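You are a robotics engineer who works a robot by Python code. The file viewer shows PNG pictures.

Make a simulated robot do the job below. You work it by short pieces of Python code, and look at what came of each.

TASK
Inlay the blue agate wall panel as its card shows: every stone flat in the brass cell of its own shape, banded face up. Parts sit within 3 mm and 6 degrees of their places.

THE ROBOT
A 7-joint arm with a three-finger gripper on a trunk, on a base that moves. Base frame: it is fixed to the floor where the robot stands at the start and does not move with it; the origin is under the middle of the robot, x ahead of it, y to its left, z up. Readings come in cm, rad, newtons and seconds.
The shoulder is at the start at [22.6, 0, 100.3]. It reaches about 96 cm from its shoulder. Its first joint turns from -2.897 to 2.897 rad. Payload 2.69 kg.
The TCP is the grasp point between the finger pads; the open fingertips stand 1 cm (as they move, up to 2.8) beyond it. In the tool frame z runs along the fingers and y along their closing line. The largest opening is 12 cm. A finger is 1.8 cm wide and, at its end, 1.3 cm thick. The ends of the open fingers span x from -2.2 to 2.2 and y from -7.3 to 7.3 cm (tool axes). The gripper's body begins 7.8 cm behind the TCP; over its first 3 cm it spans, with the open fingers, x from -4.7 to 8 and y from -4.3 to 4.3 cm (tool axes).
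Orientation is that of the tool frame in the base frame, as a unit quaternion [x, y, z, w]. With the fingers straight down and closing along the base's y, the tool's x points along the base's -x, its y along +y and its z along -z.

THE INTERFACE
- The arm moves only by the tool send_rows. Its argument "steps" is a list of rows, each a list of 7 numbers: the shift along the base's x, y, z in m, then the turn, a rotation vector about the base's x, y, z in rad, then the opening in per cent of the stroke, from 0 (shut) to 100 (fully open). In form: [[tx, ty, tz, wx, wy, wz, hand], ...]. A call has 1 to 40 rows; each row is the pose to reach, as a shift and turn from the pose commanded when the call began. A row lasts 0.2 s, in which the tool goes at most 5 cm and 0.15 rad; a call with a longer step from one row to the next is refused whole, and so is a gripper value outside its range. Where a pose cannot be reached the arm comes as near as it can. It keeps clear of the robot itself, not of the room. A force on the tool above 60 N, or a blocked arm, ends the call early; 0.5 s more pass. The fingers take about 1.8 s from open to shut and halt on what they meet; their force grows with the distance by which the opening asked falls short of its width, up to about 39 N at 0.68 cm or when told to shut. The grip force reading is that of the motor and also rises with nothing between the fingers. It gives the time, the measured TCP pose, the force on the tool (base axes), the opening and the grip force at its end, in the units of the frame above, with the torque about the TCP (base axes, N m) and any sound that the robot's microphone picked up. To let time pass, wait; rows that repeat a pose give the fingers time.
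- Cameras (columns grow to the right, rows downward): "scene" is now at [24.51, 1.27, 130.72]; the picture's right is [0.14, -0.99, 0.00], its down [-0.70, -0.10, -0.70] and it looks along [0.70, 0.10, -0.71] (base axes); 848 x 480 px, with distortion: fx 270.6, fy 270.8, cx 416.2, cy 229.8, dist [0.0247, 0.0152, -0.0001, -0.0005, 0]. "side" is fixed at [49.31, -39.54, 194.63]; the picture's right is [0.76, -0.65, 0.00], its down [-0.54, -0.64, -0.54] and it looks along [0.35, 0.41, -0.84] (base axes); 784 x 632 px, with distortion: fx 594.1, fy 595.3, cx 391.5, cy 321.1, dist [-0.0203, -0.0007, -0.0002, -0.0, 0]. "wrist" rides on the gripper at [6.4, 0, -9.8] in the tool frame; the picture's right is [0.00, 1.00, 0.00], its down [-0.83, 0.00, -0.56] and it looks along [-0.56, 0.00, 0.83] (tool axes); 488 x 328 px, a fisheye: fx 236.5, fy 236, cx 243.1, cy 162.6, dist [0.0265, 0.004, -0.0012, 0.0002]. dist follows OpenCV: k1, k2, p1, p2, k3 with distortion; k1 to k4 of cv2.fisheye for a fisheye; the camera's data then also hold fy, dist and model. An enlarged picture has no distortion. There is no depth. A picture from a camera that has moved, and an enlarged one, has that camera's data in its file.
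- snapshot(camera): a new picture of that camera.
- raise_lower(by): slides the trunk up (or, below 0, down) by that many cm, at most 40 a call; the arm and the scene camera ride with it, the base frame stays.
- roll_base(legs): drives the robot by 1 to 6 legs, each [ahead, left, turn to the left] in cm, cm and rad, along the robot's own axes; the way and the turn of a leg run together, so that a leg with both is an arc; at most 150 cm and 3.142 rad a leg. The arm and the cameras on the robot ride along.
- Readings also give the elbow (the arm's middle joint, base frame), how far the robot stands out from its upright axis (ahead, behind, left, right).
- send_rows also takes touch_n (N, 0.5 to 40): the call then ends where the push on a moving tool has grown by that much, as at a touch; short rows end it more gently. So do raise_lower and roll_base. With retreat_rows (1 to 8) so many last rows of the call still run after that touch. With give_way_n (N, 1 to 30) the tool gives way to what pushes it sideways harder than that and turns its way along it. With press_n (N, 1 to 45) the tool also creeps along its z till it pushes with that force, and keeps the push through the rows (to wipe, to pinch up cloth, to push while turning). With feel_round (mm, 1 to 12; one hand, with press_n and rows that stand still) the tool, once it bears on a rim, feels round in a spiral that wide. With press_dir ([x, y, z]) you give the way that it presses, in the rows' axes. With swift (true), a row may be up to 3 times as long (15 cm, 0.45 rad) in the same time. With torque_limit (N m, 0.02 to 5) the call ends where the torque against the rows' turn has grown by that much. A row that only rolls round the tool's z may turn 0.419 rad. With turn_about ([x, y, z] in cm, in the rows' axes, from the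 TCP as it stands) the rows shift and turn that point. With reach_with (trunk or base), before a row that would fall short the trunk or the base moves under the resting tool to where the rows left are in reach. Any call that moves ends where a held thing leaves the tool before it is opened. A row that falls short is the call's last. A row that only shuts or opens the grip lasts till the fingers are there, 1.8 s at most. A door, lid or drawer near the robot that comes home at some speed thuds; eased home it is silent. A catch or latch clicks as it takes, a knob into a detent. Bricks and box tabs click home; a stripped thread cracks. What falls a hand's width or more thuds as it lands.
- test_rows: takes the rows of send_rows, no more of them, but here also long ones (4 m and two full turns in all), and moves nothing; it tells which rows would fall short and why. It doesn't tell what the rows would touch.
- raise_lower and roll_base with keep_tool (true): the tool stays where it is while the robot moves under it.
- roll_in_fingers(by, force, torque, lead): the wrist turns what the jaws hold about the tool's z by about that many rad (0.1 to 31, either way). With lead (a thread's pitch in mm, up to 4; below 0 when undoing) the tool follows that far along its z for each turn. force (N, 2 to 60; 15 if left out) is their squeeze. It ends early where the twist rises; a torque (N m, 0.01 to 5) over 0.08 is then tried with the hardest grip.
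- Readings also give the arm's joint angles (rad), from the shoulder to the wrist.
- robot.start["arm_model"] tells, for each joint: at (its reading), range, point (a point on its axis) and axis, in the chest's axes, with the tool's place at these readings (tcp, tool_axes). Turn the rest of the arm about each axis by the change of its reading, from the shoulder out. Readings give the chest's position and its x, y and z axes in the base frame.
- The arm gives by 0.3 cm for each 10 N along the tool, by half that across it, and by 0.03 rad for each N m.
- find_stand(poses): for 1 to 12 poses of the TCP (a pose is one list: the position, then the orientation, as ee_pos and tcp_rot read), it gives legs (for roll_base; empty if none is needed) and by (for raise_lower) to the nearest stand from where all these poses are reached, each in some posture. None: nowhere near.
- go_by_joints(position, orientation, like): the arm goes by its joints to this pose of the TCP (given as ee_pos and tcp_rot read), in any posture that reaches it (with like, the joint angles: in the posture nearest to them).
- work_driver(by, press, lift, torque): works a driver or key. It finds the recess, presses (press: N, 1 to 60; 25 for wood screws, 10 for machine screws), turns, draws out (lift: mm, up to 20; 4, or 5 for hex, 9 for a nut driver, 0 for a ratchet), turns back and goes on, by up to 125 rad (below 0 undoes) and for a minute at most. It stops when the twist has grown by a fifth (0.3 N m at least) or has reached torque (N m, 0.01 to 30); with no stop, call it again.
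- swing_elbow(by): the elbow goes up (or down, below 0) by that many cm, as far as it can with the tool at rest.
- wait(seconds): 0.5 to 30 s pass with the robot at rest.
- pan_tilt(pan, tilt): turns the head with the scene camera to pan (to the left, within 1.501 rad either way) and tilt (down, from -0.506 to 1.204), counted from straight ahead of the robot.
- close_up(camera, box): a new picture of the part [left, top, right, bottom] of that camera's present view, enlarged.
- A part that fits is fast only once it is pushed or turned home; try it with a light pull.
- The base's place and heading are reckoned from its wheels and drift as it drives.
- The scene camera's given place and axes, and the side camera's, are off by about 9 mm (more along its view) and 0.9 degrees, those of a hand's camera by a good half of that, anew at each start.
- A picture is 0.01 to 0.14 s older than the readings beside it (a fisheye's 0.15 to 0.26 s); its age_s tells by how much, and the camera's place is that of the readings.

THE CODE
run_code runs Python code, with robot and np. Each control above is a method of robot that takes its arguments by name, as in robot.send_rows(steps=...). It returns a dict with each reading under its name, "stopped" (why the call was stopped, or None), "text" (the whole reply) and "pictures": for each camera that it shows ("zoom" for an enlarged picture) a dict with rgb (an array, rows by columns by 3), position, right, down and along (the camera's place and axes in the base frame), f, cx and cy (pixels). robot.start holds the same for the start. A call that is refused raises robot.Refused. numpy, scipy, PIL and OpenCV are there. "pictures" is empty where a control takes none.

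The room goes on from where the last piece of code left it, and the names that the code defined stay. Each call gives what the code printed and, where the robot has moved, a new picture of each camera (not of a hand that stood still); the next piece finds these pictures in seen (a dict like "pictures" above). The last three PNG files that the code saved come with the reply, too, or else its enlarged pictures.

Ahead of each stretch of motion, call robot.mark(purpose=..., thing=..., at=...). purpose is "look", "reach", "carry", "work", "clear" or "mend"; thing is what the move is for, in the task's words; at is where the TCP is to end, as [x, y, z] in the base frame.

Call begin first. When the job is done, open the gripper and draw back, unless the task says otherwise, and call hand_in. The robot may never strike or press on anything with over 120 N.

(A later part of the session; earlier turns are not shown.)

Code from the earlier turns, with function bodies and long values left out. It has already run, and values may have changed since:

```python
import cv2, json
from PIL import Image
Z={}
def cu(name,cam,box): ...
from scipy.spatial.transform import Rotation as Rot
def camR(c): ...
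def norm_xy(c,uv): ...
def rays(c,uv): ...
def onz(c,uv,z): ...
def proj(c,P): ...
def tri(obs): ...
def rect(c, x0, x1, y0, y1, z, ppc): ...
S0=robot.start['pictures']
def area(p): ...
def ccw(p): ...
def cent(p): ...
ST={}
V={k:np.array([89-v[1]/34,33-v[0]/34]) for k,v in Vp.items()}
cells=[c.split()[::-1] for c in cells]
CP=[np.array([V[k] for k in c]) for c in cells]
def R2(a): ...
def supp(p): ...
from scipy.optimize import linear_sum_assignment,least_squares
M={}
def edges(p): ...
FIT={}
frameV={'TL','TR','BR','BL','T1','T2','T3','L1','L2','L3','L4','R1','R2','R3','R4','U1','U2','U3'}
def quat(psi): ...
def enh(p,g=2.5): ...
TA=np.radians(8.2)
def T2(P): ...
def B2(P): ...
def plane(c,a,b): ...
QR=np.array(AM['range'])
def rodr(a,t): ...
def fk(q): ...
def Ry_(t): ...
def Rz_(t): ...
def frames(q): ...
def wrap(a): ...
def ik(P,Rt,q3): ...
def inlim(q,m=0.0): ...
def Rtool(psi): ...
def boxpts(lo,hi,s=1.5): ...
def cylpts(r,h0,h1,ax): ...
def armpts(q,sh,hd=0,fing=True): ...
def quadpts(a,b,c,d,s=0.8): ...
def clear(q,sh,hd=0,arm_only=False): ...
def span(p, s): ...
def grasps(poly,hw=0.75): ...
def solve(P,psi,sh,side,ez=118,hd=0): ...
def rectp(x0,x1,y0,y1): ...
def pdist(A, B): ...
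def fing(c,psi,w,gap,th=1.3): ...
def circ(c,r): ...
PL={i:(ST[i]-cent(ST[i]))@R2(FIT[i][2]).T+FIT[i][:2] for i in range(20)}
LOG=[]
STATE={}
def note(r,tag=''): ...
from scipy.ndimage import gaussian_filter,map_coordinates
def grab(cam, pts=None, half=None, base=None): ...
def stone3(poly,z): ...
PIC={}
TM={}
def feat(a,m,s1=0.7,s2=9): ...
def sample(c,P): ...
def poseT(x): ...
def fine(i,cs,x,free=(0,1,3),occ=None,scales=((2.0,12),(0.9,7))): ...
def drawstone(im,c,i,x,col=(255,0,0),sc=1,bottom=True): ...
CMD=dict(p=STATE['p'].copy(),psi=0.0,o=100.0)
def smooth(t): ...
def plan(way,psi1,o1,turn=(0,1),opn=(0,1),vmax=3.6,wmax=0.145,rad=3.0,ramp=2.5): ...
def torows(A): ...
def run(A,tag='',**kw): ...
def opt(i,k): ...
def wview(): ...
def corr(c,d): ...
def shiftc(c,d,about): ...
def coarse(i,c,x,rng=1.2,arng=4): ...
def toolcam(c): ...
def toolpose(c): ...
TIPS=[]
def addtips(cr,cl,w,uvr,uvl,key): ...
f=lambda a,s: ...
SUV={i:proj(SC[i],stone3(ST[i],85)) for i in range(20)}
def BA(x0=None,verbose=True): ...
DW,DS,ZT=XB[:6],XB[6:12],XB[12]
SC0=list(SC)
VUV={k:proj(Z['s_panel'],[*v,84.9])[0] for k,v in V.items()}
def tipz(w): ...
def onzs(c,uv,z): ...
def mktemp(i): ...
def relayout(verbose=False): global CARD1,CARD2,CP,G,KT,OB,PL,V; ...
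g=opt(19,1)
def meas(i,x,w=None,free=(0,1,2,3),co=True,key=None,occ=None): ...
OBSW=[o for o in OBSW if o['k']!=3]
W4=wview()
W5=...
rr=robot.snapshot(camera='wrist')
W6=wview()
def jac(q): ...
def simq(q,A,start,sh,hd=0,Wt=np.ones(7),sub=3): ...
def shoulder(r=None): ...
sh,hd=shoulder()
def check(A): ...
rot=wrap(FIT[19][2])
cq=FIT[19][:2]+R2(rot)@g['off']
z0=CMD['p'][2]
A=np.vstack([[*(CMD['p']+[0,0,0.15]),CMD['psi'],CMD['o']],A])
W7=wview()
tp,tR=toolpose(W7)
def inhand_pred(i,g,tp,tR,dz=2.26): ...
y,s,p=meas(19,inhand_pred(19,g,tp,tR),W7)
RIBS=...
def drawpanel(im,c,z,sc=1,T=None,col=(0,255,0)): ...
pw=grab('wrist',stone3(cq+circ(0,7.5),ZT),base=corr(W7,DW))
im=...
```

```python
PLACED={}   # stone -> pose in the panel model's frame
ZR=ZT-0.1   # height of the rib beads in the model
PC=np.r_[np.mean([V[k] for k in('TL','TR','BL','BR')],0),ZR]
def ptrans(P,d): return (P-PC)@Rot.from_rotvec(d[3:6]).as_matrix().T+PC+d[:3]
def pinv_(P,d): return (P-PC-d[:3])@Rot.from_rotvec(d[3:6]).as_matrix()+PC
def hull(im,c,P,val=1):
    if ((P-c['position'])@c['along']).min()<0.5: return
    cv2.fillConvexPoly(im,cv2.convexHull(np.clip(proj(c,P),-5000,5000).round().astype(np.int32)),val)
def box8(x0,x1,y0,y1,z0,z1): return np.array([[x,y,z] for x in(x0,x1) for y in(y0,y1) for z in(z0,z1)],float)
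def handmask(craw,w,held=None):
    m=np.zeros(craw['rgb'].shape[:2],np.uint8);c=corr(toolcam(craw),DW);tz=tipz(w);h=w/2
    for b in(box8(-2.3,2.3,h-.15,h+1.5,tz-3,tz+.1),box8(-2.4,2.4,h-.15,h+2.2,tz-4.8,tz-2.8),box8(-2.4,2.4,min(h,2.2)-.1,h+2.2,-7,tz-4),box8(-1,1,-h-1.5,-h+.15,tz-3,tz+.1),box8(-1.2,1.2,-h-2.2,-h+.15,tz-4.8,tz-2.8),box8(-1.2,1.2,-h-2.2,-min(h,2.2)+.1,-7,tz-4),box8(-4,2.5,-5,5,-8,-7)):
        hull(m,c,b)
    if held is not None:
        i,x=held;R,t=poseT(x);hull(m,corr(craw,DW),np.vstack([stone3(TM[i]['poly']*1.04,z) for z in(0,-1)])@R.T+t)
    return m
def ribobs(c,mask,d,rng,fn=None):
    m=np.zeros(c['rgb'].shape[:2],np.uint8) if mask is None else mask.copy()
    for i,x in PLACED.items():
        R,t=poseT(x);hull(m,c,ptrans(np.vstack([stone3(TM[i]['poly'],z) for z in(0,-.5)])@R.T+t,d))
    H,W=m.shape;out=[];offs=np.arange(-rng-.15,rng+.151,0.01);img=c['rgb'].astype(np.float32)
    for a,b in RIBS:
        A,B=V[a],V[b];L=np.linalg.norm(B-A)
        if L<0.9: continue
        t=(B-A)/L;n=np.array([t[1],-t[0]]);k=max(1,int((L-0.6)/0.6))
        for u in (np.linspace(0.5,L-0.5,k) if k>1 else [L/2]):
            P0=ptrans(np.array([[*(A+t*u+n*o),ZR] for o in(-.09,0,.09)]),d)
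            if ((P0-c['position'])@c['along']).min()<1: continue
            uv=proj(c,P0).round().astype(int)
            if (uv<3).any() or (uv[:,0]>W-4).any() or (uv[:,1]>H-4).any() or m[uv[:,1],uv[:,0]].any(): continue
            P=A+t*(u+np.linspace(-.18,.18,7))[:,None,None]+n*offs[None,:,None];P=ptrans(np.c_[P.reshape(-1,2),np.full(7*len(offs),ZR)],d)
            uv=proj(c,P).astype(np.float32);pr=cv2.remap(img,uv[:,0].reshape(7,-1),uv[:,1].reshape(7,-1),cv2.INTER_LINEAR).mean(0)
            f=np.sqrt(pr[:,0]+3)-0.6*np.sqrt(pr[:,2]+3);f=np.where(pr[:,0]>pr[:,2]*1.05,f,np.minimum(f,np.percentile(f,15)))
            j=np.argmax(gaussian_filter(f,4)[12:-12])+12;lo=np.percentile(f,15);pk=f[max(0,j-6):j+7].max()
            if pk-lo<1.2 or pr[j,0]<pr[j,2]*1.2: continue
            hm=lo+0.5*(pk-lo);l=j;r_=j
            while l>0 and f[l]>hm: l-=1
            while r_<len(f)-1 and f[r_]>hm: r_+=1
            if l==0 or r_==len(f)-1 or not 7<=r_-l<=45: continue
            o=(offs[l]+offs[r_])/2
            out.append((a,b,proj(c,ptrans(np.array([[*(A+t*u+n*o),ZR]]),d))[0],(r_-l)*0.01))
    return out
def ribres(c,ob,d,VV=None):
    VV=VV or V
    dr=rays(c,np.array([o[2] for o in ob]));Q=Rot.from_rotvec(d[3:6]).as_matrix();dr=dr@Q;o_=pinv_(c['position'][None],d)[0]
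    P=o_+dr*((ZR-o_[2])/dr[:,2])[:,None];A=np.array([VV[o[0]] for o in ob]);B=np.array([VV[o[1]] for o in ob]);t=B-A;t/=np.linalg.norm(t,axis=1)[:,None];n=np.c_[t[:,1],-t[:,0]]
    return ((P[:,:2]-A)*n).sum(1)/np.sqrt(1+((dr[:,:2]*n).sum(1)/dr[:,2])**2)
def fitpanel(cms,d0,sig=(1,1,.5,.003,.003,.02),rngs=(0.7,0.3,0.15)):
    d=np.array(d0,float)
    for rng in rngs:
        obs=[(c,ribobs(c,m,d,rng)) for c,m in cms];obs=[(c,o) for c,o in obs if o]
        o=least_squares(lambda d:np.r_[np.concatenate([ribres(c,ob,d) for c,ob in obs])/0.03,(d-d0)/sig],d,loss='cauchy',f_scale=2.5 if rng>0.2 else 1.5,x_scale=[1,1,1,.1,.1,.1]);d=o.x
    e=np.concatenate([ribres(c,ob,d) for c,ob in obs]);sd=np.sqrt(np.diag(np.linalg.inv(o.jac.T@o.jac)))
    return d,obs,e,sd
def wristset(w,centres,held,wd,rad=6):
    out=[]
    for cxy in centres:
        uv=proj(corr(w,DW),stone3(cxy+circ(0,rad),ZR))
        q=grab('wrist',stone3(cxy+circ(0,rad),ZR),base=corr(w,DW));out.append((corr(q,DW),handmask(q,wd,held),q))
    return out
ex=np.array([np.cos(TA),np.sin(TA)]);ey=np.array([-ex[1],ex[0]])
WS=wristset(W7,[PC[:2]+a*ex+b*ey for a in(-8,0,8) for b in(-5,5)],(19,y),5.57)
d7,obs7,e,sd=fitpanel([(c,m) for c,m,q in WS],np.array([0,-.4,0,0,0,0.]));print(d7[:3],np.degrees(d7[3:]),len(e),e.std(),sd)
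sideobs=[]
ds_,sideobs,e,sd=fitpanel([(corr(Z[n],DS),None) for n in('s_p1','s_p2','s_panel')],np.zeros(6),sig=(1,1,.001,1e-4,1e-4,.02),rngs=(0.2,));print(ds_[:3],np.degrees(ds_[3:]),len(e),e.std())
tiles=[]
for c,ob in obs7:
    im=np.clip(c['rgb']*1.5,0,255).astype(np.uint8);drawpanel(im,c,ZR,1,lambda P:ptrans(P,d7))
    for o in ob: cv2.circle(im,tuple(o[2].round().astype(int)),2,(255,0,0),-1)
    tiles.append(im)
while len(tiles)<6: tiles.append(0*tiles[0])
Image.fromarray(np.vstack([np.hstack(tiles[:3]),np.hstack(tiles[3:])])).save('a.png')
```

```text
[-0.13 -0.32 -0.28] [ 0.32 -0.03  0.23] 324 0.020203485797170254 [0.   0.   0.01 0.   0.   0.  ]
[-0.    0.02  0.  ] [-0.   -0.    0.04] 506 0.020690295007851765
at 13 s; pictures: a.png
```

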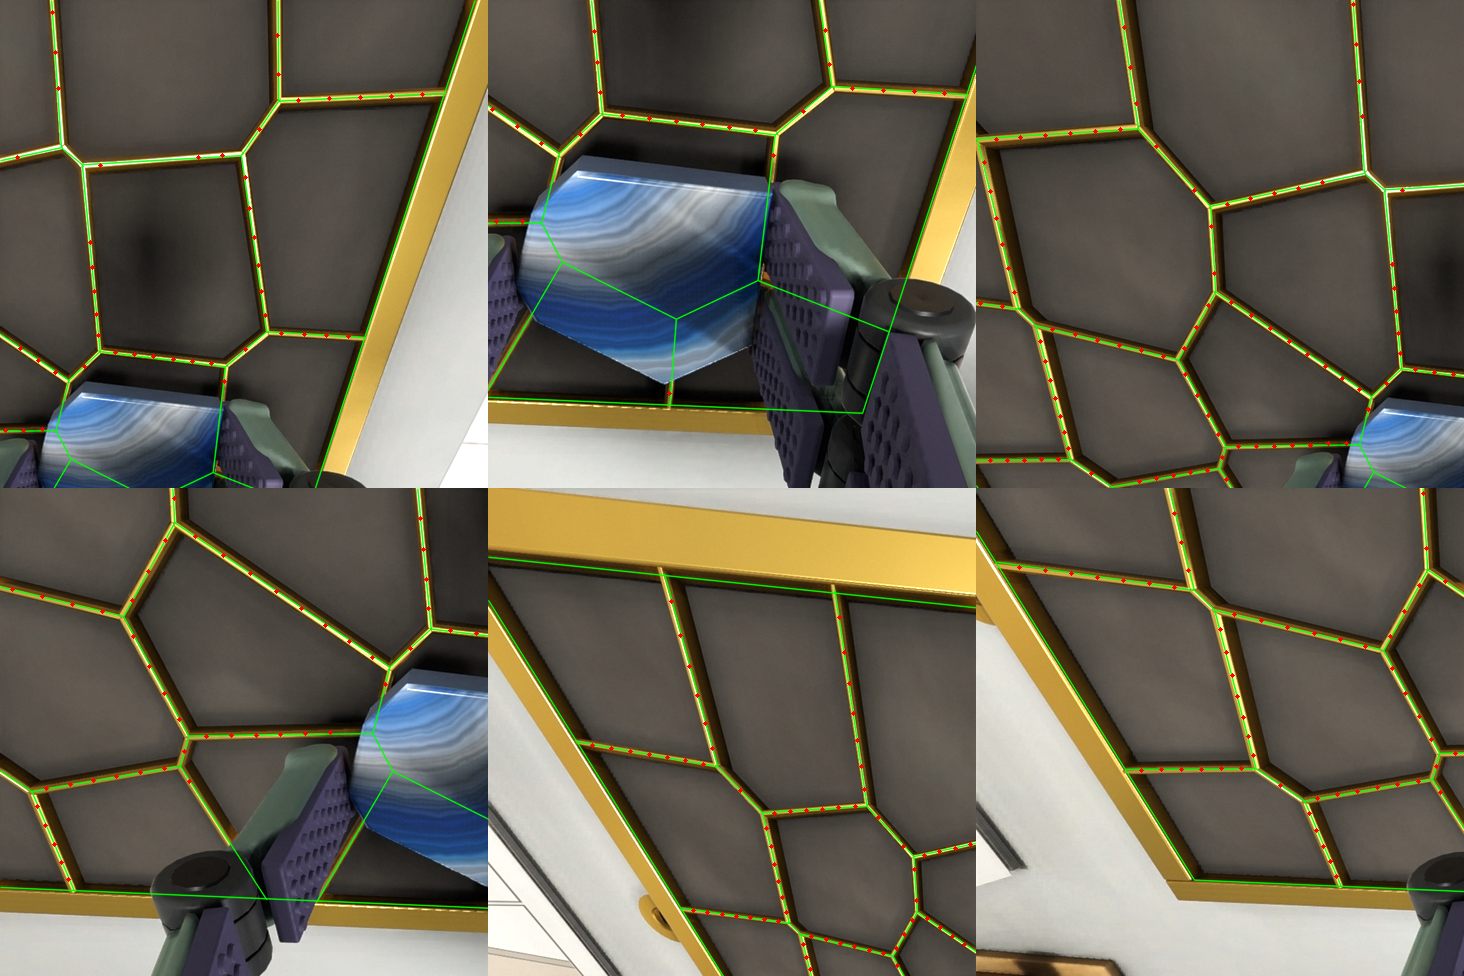

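```python
for i in(6,7,8):
    y_,s,p_=meas(i,[*(cent(ST[i])+[-.15,-.4]),ZT-.15,0],W7,key=7);print(i,y_[:3]-[*cent(ST[i]),ZT],np.degrees(y_[3]),s)
RIBW=[];RIBSIDE=[]
def addrib(WS,obs,key):
    for c,ob in obs:
        q=[q for cc,m,q in WS if cc is c][0];RIBW.append(dict(c=q,ob=ob,k=key))
addrib(WS,obs7,7)
RIBSIDE=[(Z[n],ob) for n,(c,ob) in zip(('s_p1','s_p2','s_panel'),sideobs)]
VK=list(V.keys())
def ribres2(c,ob,VV,zr):
    dr=rays(c,np.array([o[2] for o in ob]));o_=c['position']
    P=o_+dr*((zr-o_[2])/dr[:,2])[:,None];A=np.array([VV[o[0]] for o in ob]);B=np.array([VV[o[1]] for o in ob]);t=B-A;t/=np.linalg.norm(t,axis=1)[:,None];n=np.c_[t[:,1],-t[:,0]]
    return ((P[:,:2]-A)*n).sum(1)/np.sqrt(1+((dr[:,:2]*n).sum(1)/dr[:,2])**2)
def BA2():
    ks=sorted({o['k'] for o in OBSW}|{o['k'] for o in RIBW});nk=len(ks);nv=len(VK);VU=np.array([VUV[k] for k in VK])
    def unpack(x):
        dv=x[17:17+2*nv].reshape(nv,2);Vb=onz(corr(Z['s_panel'],x[6:12]),VU,x[12]+x[16])[:,:2]+dv
        return dict(zip(VK,Vb)),dv,x[17+2*nv:].reshape(nk,6)
    def res(x,parts=False):
        dw,ds,zt,tz,dwid,zr=x[:6],x[6:12],x[12],x[13:15],x[15],x[12]+x[16];VV,dv,nz=unpack(x)
        Pw={i:onz(corr(SC0[i],ds),SUV[i],zt) for i in {o['i'] for o in OBSW}};r1=[]
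        for o in OBSW:
            c=shiftc(corr(o['c'],dw),nz[ks.index(o['k'])],o['c']['tp']);P=Pw[o['i']]
            e=(proj(c,P)-o['uv'])/c['f']*((P-c['position'])@c['along'])[:,None];r1.append(e.ravel()/0.03)
        r2=[]
        for c,uv,xx,sg,dz,w,key in TIPS:
            c=corr(c,dw);r2.append((proj(c,[xx,sg*(w+dwid)/2,tz[key]-dz])[0]-uv)/c['f']*12/0.03)
        r3=[ribres2(shiftc(corr(o['c'],dw),nz[ks.index(o['k'])],o['c']['tp']),o['ob'],VV,zr)/0.05 for o in RIBW]
        r4=[ribres2(corr(c,ds),ob,VV,zr)/0.06 for c,ob in RIBSIDE]
        pr=np.r_[dw[:3]/0.35,dw[3:]/0.006,ds[:3]/0.7,ds[3:]/0.011,(tz[0]-1.0)/0.05,dwid/0.1,(nz[:,:3]/0.1).ravel(),(nz[:,3:]/0.003).ravel(),dv.ravel()/0.06]
        R=[np.concatenate(r) for r in(r1,r2,r3,r4)]
        return R if parts else np.concatenate(R+[pr])
    x=np.r_[DW,DS,ZT,1,2.54,0,ZR-ZT,np.zeros(2*nv+6*nk)]
    o=least_squares(res,x,loss='soft_l1',f_scale=2,x_scale='jac',max_nfev=15);x=o.x;sd=np.sqrt(np.diag(np.linalg.inv(o.jac.T@o.jac)));VV,dv,nz=unpack(x)
    a,b,c,d=res(x,True);print('rms stones %.3f tips %.3f ribs %.3f side %.3f'%(a.std()*.03,b.std()*.03,c.std()*.05,d.std()*.06))
    print('wrist',x[:3],np.degrees(x[3:6]),'sd',sd[:3],np.degrees(sd[3:6]));print('side',x[6:9],np.degrees(x[9:12]));print('ztop,tipz,dw,rib',x[12:17],sd[12:17]);print(ks,nz*[1,1,1,57,57,57],np.abs(dv).max())
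    return x,VV,dict(zip(ks,nz))
XB,VV,NZ=BA2()
# height profile of a rib and the frame, from an oblique enlarged view
c=shiftc(corr(WS[4][2],XB[:6]),NZ[7],WS[4][2]['tp'])
def vprof(c,A,B,off,zs):
    t=(B-A)/np.linalg.norm(B-A);n=np.array([t[1],-t[0]]);n*=np.sign(n@(c['position'][:2]-A))
    P=np.array([[[*(A+(B-A)*u+n*off),z] for z in zs] for u in np.linspace(.25,.75,30)]);return sample(c,P)[0].mean(0)
zs=np.arange(0.3,-0.7,-0.04)
for a,b in(('C1','R1'),('H','R2')):
    print(a,b,[(round(z,2),int(v[0]),int(v[2])) for z,v in zip(zs,vprof(c,VV[a],VV[b],0.09,XB[12]+XB[16]+zs))])
```

```text
6 [-0.32 -0.51 -0.  ] 0.22157962359424863 0.988956580371871
7 [-0.2  -0.35 -0.13] 0.21858615271099974 0.9857242830353532
8 [-0.12 -0.51 -0.05] 0.3846536678167452 0.995465369786869
rms stones 0.013 tips 0.016 ribs 0.007 side 0.010
wrist [ 0.3  -0.23  0.24] [-0.43  0.06  0.28] sd [0.03 0.04 0.07] [0.1  0.11 0.09]
side [ 0.31 -0.52 -0.01] [ 0.26 -0.36 -0.24]
ztop,tipz,dw,rib [82.97  0.99  2.54  0.04 -0.11] [0.11 0.05 0.06 0.05 0.05]
[1, 2, 3, 7] [[ 0.06 -0.17 -0.08 -0.1  -0.01 -0.04]
 [-0.02  0.03 -0.02  0.01  0.    0.1 ]
 [-0.14  0.02  0.01  0.02  0.    0.05]
 [ 0.07  0.18  0.2  -0.32 -0.03 -0.12]] 0.058461170976863784
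C1 R1 [(np.float64(0.3), 55, 38), (np.float64(0.26), 69, 34), (np.float64(0.22), 113, 53), (np.float64(0.18), 148, 73), (np.float64(0.14), 195, 121), (np.float64(0.1), 132, 64), (np.float64(0.06), 88, 25), (np.float64(0.02), 84, 26), (np.float64(-0.02), 71, 21), (np.float64(-0.06), 48, 8), (np.float64(-0.1), 37, 4), (np.float64(-0.14), 36, 6), (np.float64(-0.18), 34, 6), (np.float64(-0.22), 32, 5), (np.float64(-0.26), 30, 5), (np.float64(-0.3), 27, 4), (np.float64(-0.34), 24, 3), (np.float64(-0.38), 21, 3), (np.float64(-0.42), 17, 2), (np.float64(-0.46), 20, 9), (np.float64(-0.5), 38, 30), (np.float64(-0.54), 44, 38), (np.float64(-0.58), 44, 38), (np.float64(-0.62), 46, 39), (np.float64(-0.66), 47, 40)]
H R2 [(np.float64(0.3), 126, 57), (np.float64(0.26), 159, 81), (np.float64(0.22), 192, 111), (np.float64(0.18), 189, 111), (np.float64(0.14), 143, 72), (np.float64(0.1), 96, 33), (np.float64(0.06), 73, 17), (np.float64(0.02), 70, 19), (np.float64(-0.02), 67, 21), (np.float64(-0.06), 56, 16), (np.float64(-0.1), 43, 8), (np.float64(-0.14), 35, 4), (np.float64(-0.18), 31, 4), (np.float64(-0.22), 28, 5), (np.float64(-0.26), 26, 4), (np.float64(-0.3), 24, 4), (np.float64(-0.34), 21, 3), (np.float64(-0.38), 19, 3), (np.float64(-0.42), 18, 4), (np.float64(-0.46), 20, 8), (np.float64(-0.5), 28, 18), (np.float64(-0.54), 38, 30), (np.float64(-0.58), 43, 36), (np.float64(-0.62), 43, 37), (np.float64(-0.66), 43, 37)]
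at 13 s; pictures: 109_zoom.png, 110_zoom.png, 111_zoom.png
```

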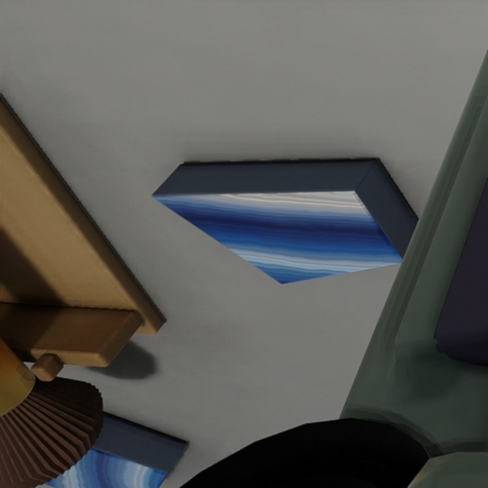

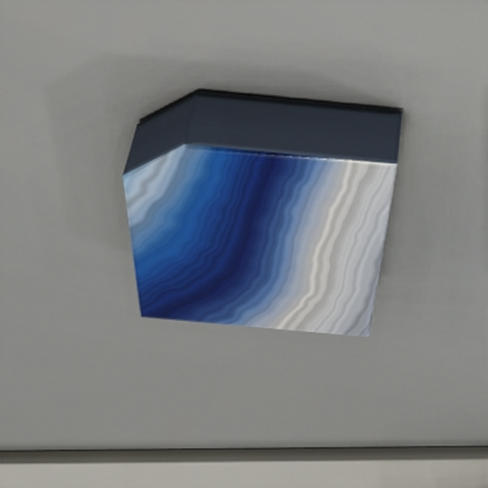

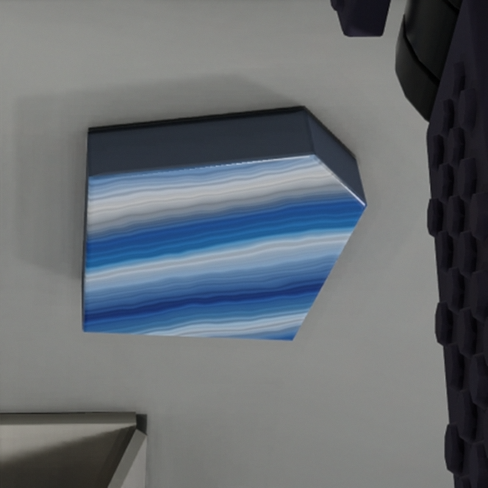

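```python
DW,DS,ZT=XB[:6],XB[6:12],XB[12];ZR=ZT+XB[16];V=dict(VV);CH=0.08
PC=np.r_[np.mean([V[k] for k in('TL','TR','BL','BR')],0),ZR]
for i in range(20):
    cs=corr(SC0[i],DS);ST[i]=onz(cs,SUV[i],ZT-CH)[:,:2];mktemp(i)
def edgefit(i,c,x,rng=0.16,skip=()):
    poly=TM[i]['poly'];R,t=poseT(x);tt,nn,L=edges(poly);cam=R.T@(c['position']-t);offs=np.arange(-rng-.05,rng+.051,0.01);out=[]
    for k in range(len(poly)):
        if k in skip: continue
        A=poly[k];B=poly[(k+1)%len(poly)];vis=(cam[:2]-A)@nn[k]/cam[2]
        segs=[(.12,.88)] if L[k]<1.8 else [(.06,.5),(.5,.94)]
        for u0,u1 in segs:
            us=np.linspace(u0,u1,max(6,int(L[k]*(u1-u0)/0.04)));g=0
            for z in((-CH,-1+CH*0.5) if vis>0.04 else (-CH,)):
                P=A+(B-A)*us[:,None,None]+nn[k]*offs[None,:,None];P=np.concatenate([P,np.full(P.shape[:2]+(1,),z)],-1)@R.T+t
                a=gaussian_filter(np.sqrt(np.maximum(sample(c,P)[0],0)+4),(2,1.5,0));gr=np.gradient(a,axis=1)
                if z==-CH and vis>0.04: gg=np.maximum(0,-gr[...,2]*1.5-gr[...,1]*.5).mean(0)
                elif z!=-CH: gg=0.5*np.maximum(0,gr.mean(-1)*2).mean(0)
                else: gg=np.linalg.norm(gr,axis=-1).mean(0)
                g=g+gg
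            j=np.argmax(g[4:-4])+4;out.append((k,(u0+u1)/2,offs[j],g[j]/np.median(g)))
    return out
def refine(i,views,verbose=True):
    poly=TM[i]['poly'];tt,nn,L=edges(poly);obs=[o for c,x in views for o in edgefit(i,c,x)];n=len(poly)
    def res(v):
        dv=v.reshape(n,2)
        return np.r_[[(((1-u)*dv[k]+u*dv[(k+1)%n])@nn[k]-o)/0.025*min(1,(q-1)/2) for k,u,o,q in obs],v/0.04]
    o=least_squares(res,np.zeros(2*n),loss='cauchy',f_scale=1.5);dv=o.x.reshape(n,2)
    if verbose: print('   edges',' '.join('%d:%+.2f'%(k,o_) for k,u,o_,q in obs),'max change %.2f'%np.abs(dv).max())
    return poly+dv
def setpoly(i,poly,c=None,x=None):
    T=TM[i];T['poly']=poly;t,n,L=edges(poly);T['d']=np.min([((poly[k]-T['Pl'][...,:2])@n[k]) for k in range(len(poly))],0)
    if c is not None:
        R,t=poseT(x);T.setdefault('a0',T['a']);T['a']=sample(c,T['Pl']@R.T+t)[0]
def fitall(verbose=False):
    global CP,PL
    CP=[np.array([V[k] for k in c]) for c in cells]
    side={}
    for j,c in enumerate(cells):
        for m in range(len(c)):
            a,b=c[m],c[(m+1)%len(c)]
            if a in frameV and b in frameV:
                mid=((V[a]+V[b])/2-PC[:2])@R2(TA);side[j,m]=(0 if mid[0]>12 else 2 if mid[0]<-12 else 1 if mid[1]>0 else 3)
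    def gaps(i,x,F):
        j=M[i];c=CP[j];t,n,L=edges(c);q=TM[i]['poly']@R2(x[2]).T+x[:2];out=[]
        for m in range(len(c)):
            qq=q[[m,(m+1)%len(c)]]
            if (j,m) in side:
                a=F[4]+side[j,m]*np.pi/2;out.append(F[side[j,m]]-(qq-PC[:2])@[np.cos(a),np.sin(a)]+0.1)
            else: out.append((c[m]-qq)@n[m])
        return np.array(out),np.sqrt(np.minimum(L,3)/3)
    def res(v):
        F=v[60:65];return np.concatenate([((lambda gw:(gw[0]-v[65])*gw[1][:,None])(gaps(i,v[3*i:3*i+3],F))).ravel() for i in range(20)])
    o=least_squares(res,np.r_[np.concatenate([FIT[i][:3] for i in range(20)]),13,9.9,13,9.9,TA,0.21]);v=o.x
    for i in range(20):
        FIT[i]=v[3*i:3*i+3].copy()
        if verbose is True or verbose==('s',i): print('   gaps',i,gaps(i,FIT[i],v[60:65])[0].ravel())
    PL={i:TM[i]['poly']@R2(FIT[i][2]).T+FIT[i][:2] for i in range(20)}
    return v[60:]
views=[]
for k in(1,2):
    c=corr(PIC[(k,19)],DW);x,s=fine(19,c,[*cent(ST[19]),ZT,0],free=(0,1,2,3));views.append((c,x));print(x,s)
    c=shiftc(c,NZ[k],PIC[(k,19)]['tp']);x,s=fine(19,c,[*cent(ST[19]),ZT,0],free=(0,1,3));views[-1]=(c,x);print(x,s)
np_=refine(19,views);setpoly(19,np_,*views[0])
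FR=fitall(True);print(FR,np.degrees(FR[4]))
pc=corr(p,DW);y2,s=fine(19,pc,y,free=(0,1,2,3));print(y,y2,s)
print('in hand edges',' '.join('%d:%+.2f'%(k,o_) for k,u,o_,q in edgefit(19,pc,y2)))
im=cv2.resize(np.clip(p['rgb']*1.8,0,255).astype(np.uint8),None,fx=2,fy=2);drawstone(im,pc,19,y2,sc=2);Image.fromarray(im).save('a.png')
```

```text
[ 70.11 -23.62  83.02   0.  ] 0.8763710759317486
[ 70.15 -23.84  82.97   0.  ] 0.8777695052285157
[ 70.17 -23.88  83.    -0.  ] 0.8895933253518911
[ 70.16 -23.84  82.97  -0.  ] 0.8896887299974551
   edges 0:+0.03 0:+0.02 1:+0.00 1:-0.06 2:-0.05 2:-0.03 3:+0.05 4:+0.03 5:+0.02 6:+0.02 6:+0.03 0:+0.05 0:+0.05 1:+0.03 1:+0.05 2:-0.03 2:-0.01 3:+0.10 4:+0.02 5:+0.01 6:+0.01 6:+0.03 max change 0.05
   gaps 0 [0.18 0.22 0.21 0.21 0.18 0.23 0.23 0.17 0.21 0.21]
   gaps 1 [0.21 0.27 0.21 0.19 0.18 0.16 0.3  0.21 0.18 0.23 0.17 0.17 0.2  0.23]
   gaps 2 [0.21 0.2  0.21 0.2  0.22 0.19 0.2  0.2  0.2  0.22]
   gaps 3 [0.2  0.2  0.21 0.21 0.22 0.2  0.2  0.21 0.22 0.21]
   gaps 4 [0.16 0.24 0.26 0.21 0.21 0.2  0.23 0.17 0.23 0.24]
   gaps 5 [0.23 0.2  0.2  0.21 0.18 0.22 0.19 0.24 0.22 0.18]
   gaps 6 [0.19 0.2  0.21 0.22 0.2  0.18 0.21 0.21]
   gaps 7 [0.21 0.21 0.2  0.21 0.2  0.22 0.23 0.19 0.2  0.22]
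   gaps 8 [0.21 0.24 0.19 0.18 0.21 0.21 0.21 0.23 0.2  0.16]
   gaps 9 [0.23 0.19 0.2  0.19 0.22 0.19 0.21 0.18 0.2  0.19 0.17 0.24]
   gaps 10 [0.22 0.2  0.2  0.18 0.2  0.21 0.18 0.2 ]
   gaps 11 [0.22 0.19 0.23 0.24 0.21 0.19 0.2  0.22 0.19 0.22]
   gaps 12 [0.19 0.21 0.19 0.17 0.2  0.2  0.22 0.17 0.21 0.18 0.15 0.24]
   gaps 13 [0.22 0.17 0.16 0.22 0.23 0.18 0.2  0.18 0.22 0.18 0.2  0.2 ]
   gaps 14 [0.21 0.18 0.19 0.2  0.22 0.19 0.2  0.19 0.19 0.21]
   gaps 15 [0.22 0.2  0.22 0.18 0.19 0.23 0.21 0.19 0.19 0.22]
   gaps 16 [0.18 0.24 0.2  0.2  0.19 0.2  0.2  0.2  0.22 0.2  0.2  0.2 ]
   gaps 17 [0.19 0.18 0.17 0.2  0.2  0.17 0.2  0.19]
   gaps 18 [0.17 0.22 0.24 0.17 0.19 0.19 0.19 0.22]
   gaps 19 [0.19 0.19 0.19 0.22 0.18 0.21 0.16 0.22 0.2  0.19 0.22 0.21 0.23 0.16]
[12.92  9.84 12.94  9.99  0.14  0.2 ] 8.249962054156407
[67.08 21.9  85.65  0.53] [67.08 21.86 85.74  0.53] 0.8340989842004317
in hand edges 0:+0.02 0:+0.02 1:-0.02 1:+0.01 2:+0.00 2:-0.08 3:-0.02 4:+0.00 5:+0.03 6:+0.02 6:+0.01
at 13 s; pictures: a.png
```

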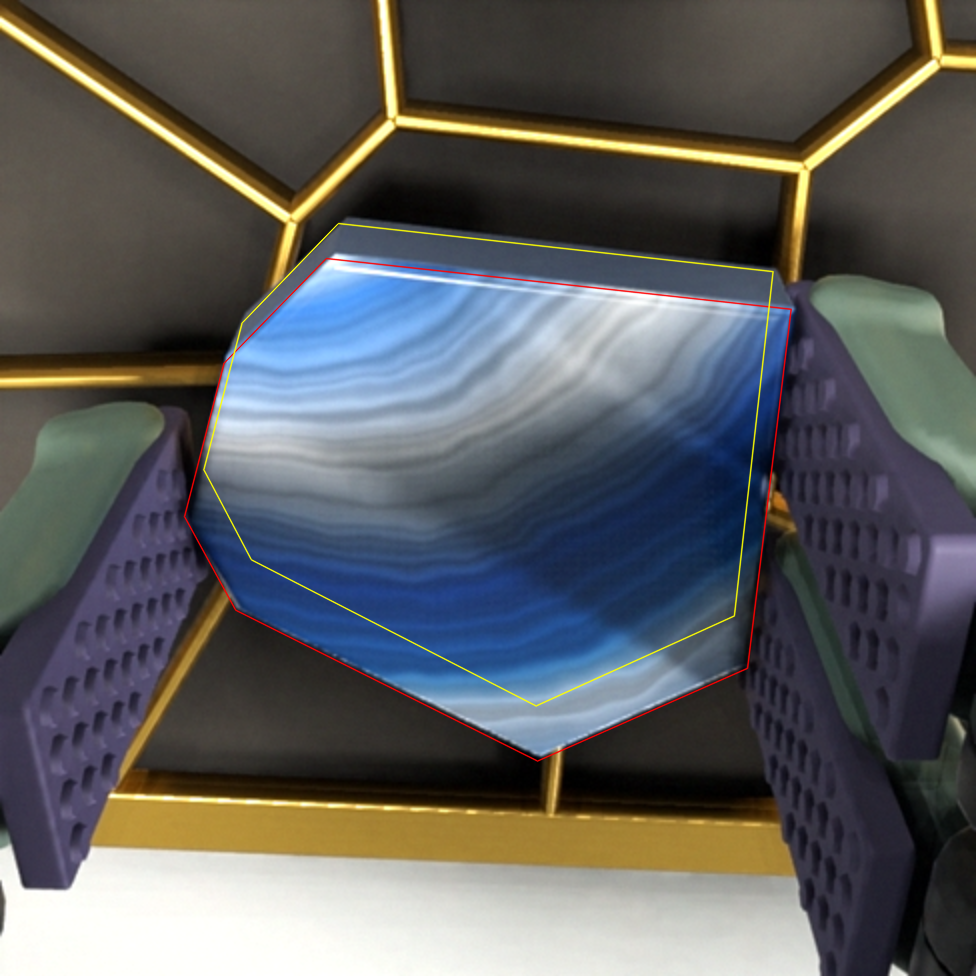

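```python
SEAT=0.52
def drawstone(im,c,i,x,col=(255,0,0),sc=1,bottom=True):
    R,t=poseT(x)
    for z in((-CH,-0.97) if bottom else (-CH,)):
        uv=(proj(c,stone3(TM[i]['poly'],z)@R.T+t)+0.5)*sc-0.5
        cv2.polylines(im,[(uv*16).round().astype(np.int32)],True,col if z==-CH else (255,255,0),1,cv2.LINE_AA,4)
def align(i,g,d0=None,ypred=None,wd=None,show=True,rngs=(0.6,0.3,0.15)):
    w=wview();tp,tR=toolpose(w);wd=wd or STATE['r']['grip_width']
    y,s,p=meas(i,inhand_pred(i,g,tp,tR) if ypred is None else ypred,w);pc=corr(p,DW)
    ed=edgefit(i,pc,y);cam=corr(w,DW)['position'];u=(cam[:2]-tp[:2]);u/=np.linalg.norm(u);v=np.array([-u[1],u[0]])
    cs=[tp[:2]+1.5*u]+[c for c in(tp[:2]+8*u,tp[:2]+3*u+7*v,tp[:2]+3*u-7*v,tp[:2]-6*u) if (np.abs((c-PC[:2])@R2(TA))<[14,11]).all()]
    WS=wristset(w,cs,(i,y),wd,rad=5.5)
    d,obs,e,sd=fitpanel([(c,m) for c,m,q in WS],np.array(DP if d0 is None else d0),rngs=rngs,sig=(.5,.5,.25,.004,.004,.01))
    Ps=pinv_(y[None,:3],d)[0];Pt=pinv_(tp[None],d)[0];da=wrap(FIT[i][2]-(y[3]-d[5]))
    dl=np.r_[FIT[i][:2]-(Pt[:2]+R2(da)@(Ps[:2]-Pt[:2])),ZR+SEAT-Ps[2]]
    inh=tR.T@(np.r_[y[:2]+R2(y[3])@g['off'],y[2]]-tp)
    print('   stone s %.2f in tool'%s,inh,'yaw %.2f'%np.degrees(wrap(y[3]+g['psi']-np.arctan2(-tR[0,1],tR[1,1]))),'depth %.2f'%(tipz(wd)-inh[2]),'edges',' '.join('%d:%+.2f'%(k,o_) for k,u_,o_,q in ed))
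    print('   panel',d[:3],np.degrees(d[3:]),'n',len(e),'rms %.3f'%e.std(),'sd',sd[:3]*10,'=> delta',dl,'yaw %.2f'%np.degrees(da))
    if show:
        c,m,q=WS[0];im=cv2.resize((255*(q['rgb']/255.)**0.7).astype(np.uint8),None,fx=1.8,fy=1.8);drawstone(im,c,i,y,sc=1.8);drawpanel(im,c,ZR,1.8,lambda P:ptrans(P,d));Image.fromarray(im).save('a.png')
    return dict(dl=dl,da=da,d=d,y=y,s=s,inh=inh,WS=WS,obs=obs,n=len(e),rms=e.std(),p=p,tp=tp,tR=tR,depth=tipz(wd)-inh[2])
DP=d7.copy()
al=align(19,g)
e=CMD['p']+al['dl']+[0,0,0.85]
A=plan([e+[0,0,0.6],e],CMD['psi']+al['da'],CMD['o'],turn=(0,0.7),vmax=0.8,rad=0.5,ramp=1.0);print(A)
if al['s']>0.6 and np.abs(al['dl'][:2]).max()<0.8:
    r=run(A,'lower19');al2=align(19,g,al['d'])
    p=grab('side',stone3(cq+circ(0,6),ZT),base=corr(S0['side'],DS));Image.fromarray(p['rgb']).save('b.png')
    sc_=robot.snapshot(camera='scene')['pictures']['scene'];p=grab('scene',stone3(cq+circ(0,5),ZT+1),base=sc_);Image.fromarray(p['rgb']).save('c.png')
```

```text
stone s 0.83 in tool [ 0.07 -0.04  2.19] yaw 0.15 depth 0.50 edges 0:+0.02 0:+0.02 1:-0.02 1:+0.01 2:+0.00 2:-0.08 3:-0.02 4:+0.00 5:+0.03 6:+0.02 6:+0.01
   panel [-0.07 -0.14 -0.23] [0.35 0.04 0.15] n 187 rms 0.007 sd [0.05 0.04 0.09] => delta [-0.35 -0.35 -2.56] yaw 0.46
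[[66.99 21.86 87.47  1.77 43.71]
 [66.8  21.67 86.75  1.78 43.71]
 [66.79 21.66 86.23  1.78 43.71]]
lower19 (3 rows) t 14.5 p [66.9, 21.68, 86.18] psi 101.61 tilt [-0.13 -0.34] w 5.57 gf 11.6 F [-0.2, 0.6, -0.6] stop None
   q [-1.916, 1.731, 1.389, 2.149, 1.333, 1.634, 1.112] elbow [31.48, 27.52, 106.59] chest [30.0, -6.84, 100.23]
   meas-cmd [ 0.11  0.02 -0.05] -0.13
   stone s 0.86 in tool [ 0.07 -0.04  2.19] yaw 0.16 depth 0.51 edges 0:+0.03 0:+0.02 1:-0.02 1:+0.01 2:+0.00 2:+0.10 3:+0.02 4:-0.01 5:+0.03 6:+0.02 6:+0.01
   panel [-0.01  0.06 -0.12] [0.19 0.09 0.15] n 177 rms 0.006 sd [0.04 0.04 0.08] => delta [-0.05  0.06 -0.55] yaw -0.06
at 14 s; pictures: scene, wrist, side, a.png, b.png, c.png
```

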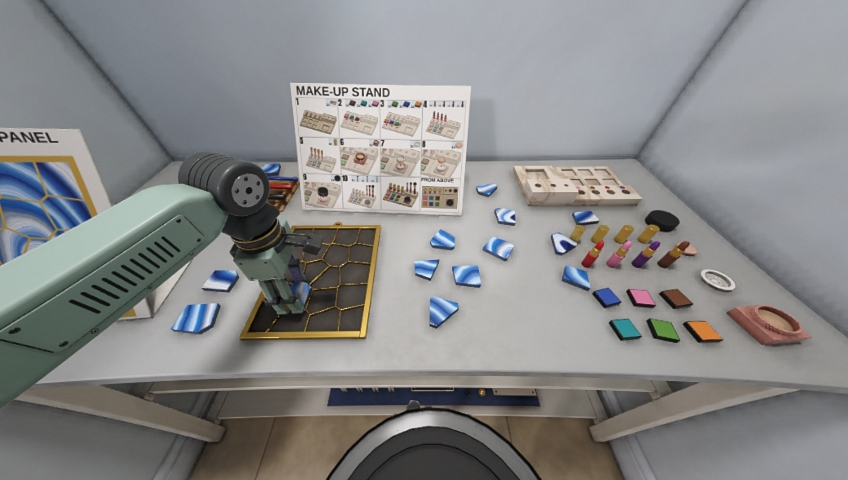

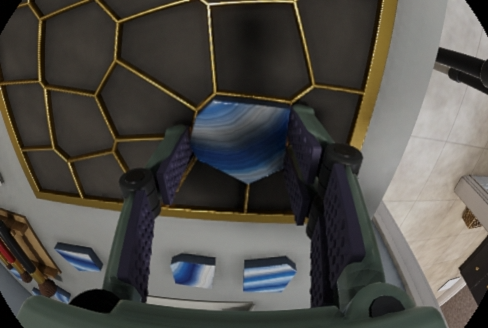

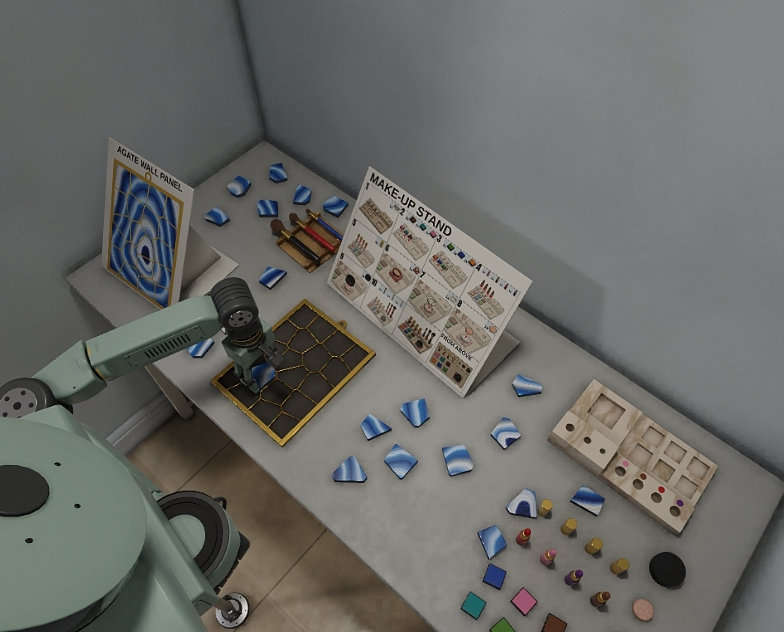

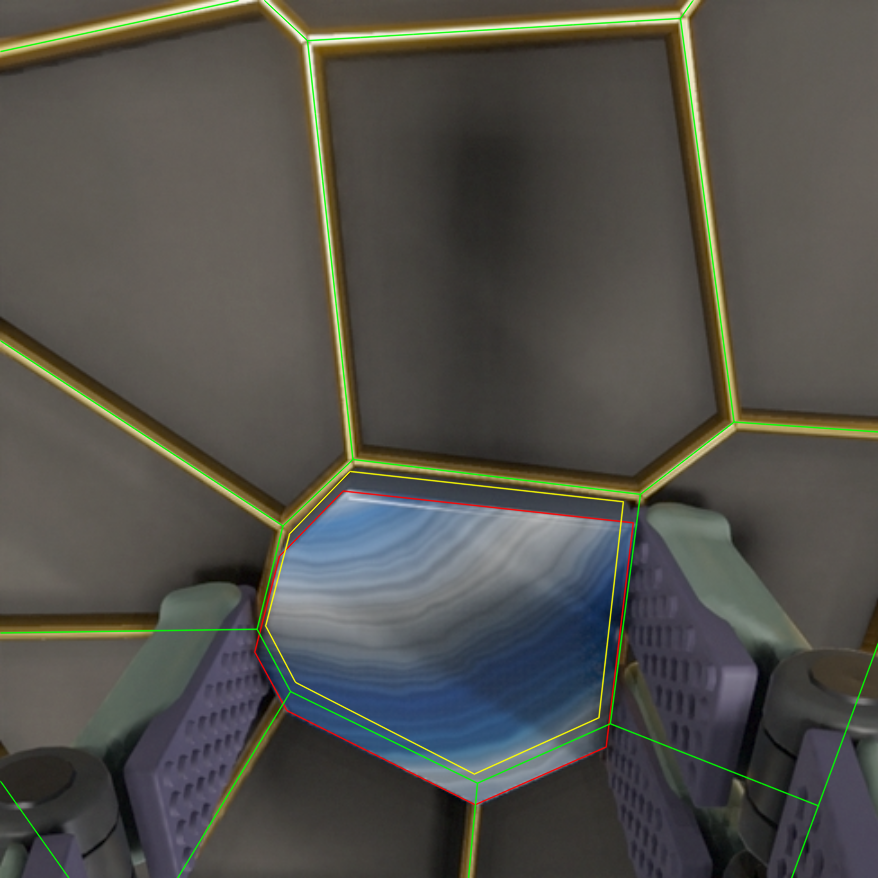

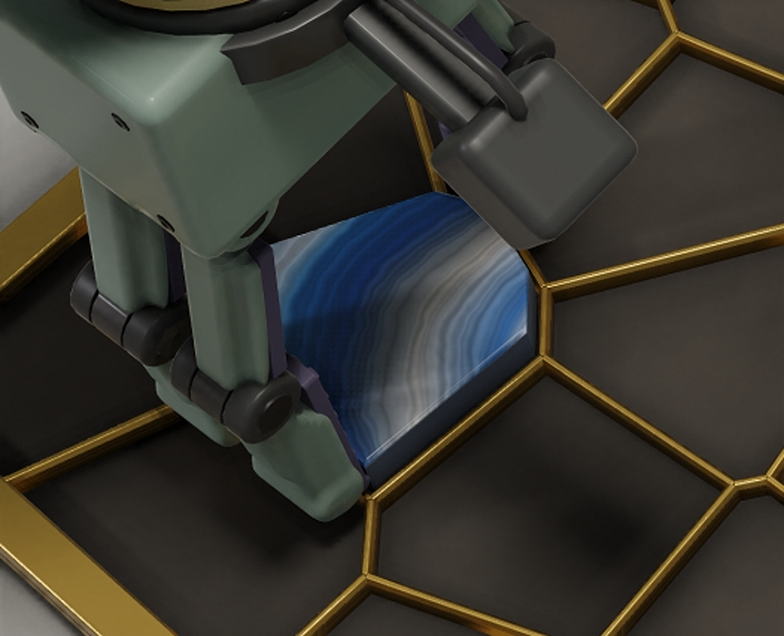

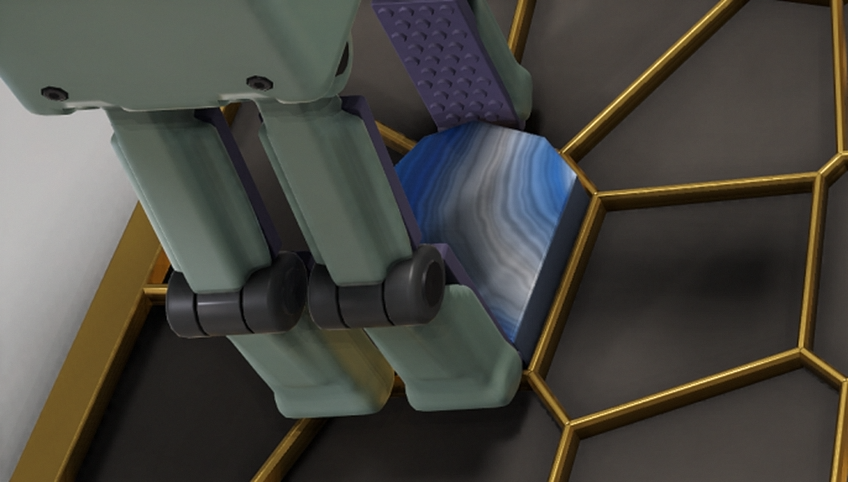

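```python
e=CMD['p']+[al2['dl'][0],al2['dl'][1],-0.42]
A=np.array([[*(e+[0,0,0.34]),CMD['psi'],CMD['o']],[*(e+[0,0,0.15]),CMD['psi'],CMD['o']],[*(e+[0,0,0.03]),CMD['psi'],CMD['o']],[*e,CMD['psi'],CMD['o']]])
r=run(A,'seat19',touch_n=3)
al3=align(19,g,al2['d'],rngs=(0.4,0.15))
p=grab('scene',stone3(cq+circ(0,4),ZT+1.5),base=sc_);Image.fromarray(p['rgb']).save('c.png')
```

```text
seat19 (4 rows) t 15.7 p [66.84, 21.73, 85.86] psi 101.61 tilt [-0.13 -0.34] w 5.57 gf 11.2 F [-0.6, 0.1, 0.4] stop stopped in row 4: the force on the tool changed by as much as was asked; the commanded pose now lies on the row's line, as far along as the tool got
   q [-1.916, 1.73, 1.393, 2.15, 1.337, 1.632, 1.114] elbow [31.25, 27.27, 106.36] chest [29.99, -6.85, 100.23]
clock: 15.7
ee_pos: [66.84, 21.73, 85.86]
tcp_rot: [0.775, -0.632, 0.001, 0.003]
force: [-0.6, 0.1, 0.4]
wrist_torque: [0.01, -0.02, 0.02]
grip_width: 5.57
grasp_force: 11.2
joint angles: [-1.916, 1.73, 1.393, 2.15, 1.337, 1.632, 1.114]
elbow: [31.25, 27.27, 106.36]
joints allow a turn about the tool's z of: [1.92, -1.92]
trunk travel left (down, up): [-57.9, 3.4]
robot x, y, heading: [17.36, -6.98, 0.002]
stands out: [54.2, 30.6, 41.1, 30.6]
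chest position: [29.99, -6.85, 100.23]
chest axes: [[1.0, 0.0, 0.0], [0.0, 1.0, 0.0], [0.0, 0.0, 1.0]]
head pan, tilt: [0.141, 0.791]
stopped in row 4: the force on the tool changed by as much as was asked; the commanded pose now lies on the row's line, as far along as the tool got
   meas-cmd [0. 0. 0.] 0.00
   stone s 0.86 in tool [ 0.07 -0.04  2.19] yaw 0.15 depth 0.51 edges 0:+0.02 0:+0.02 1:-0.02 1:+0.01 2:+0.00 2:+0.05 3:-0.01 4:-0.01 5:+0.03 6:+0.02 6:+0.01
   panel [-0.11 -0.12  0.12] [0.14 0.11 0.06] n 173 rms 0.007 sd [0.04 0.04 0.08] => delta [ 0.06  0.02 -0.27] yaw -0.05
at 16 s; pictures: scene, wrist, side, a.png, c.png
```

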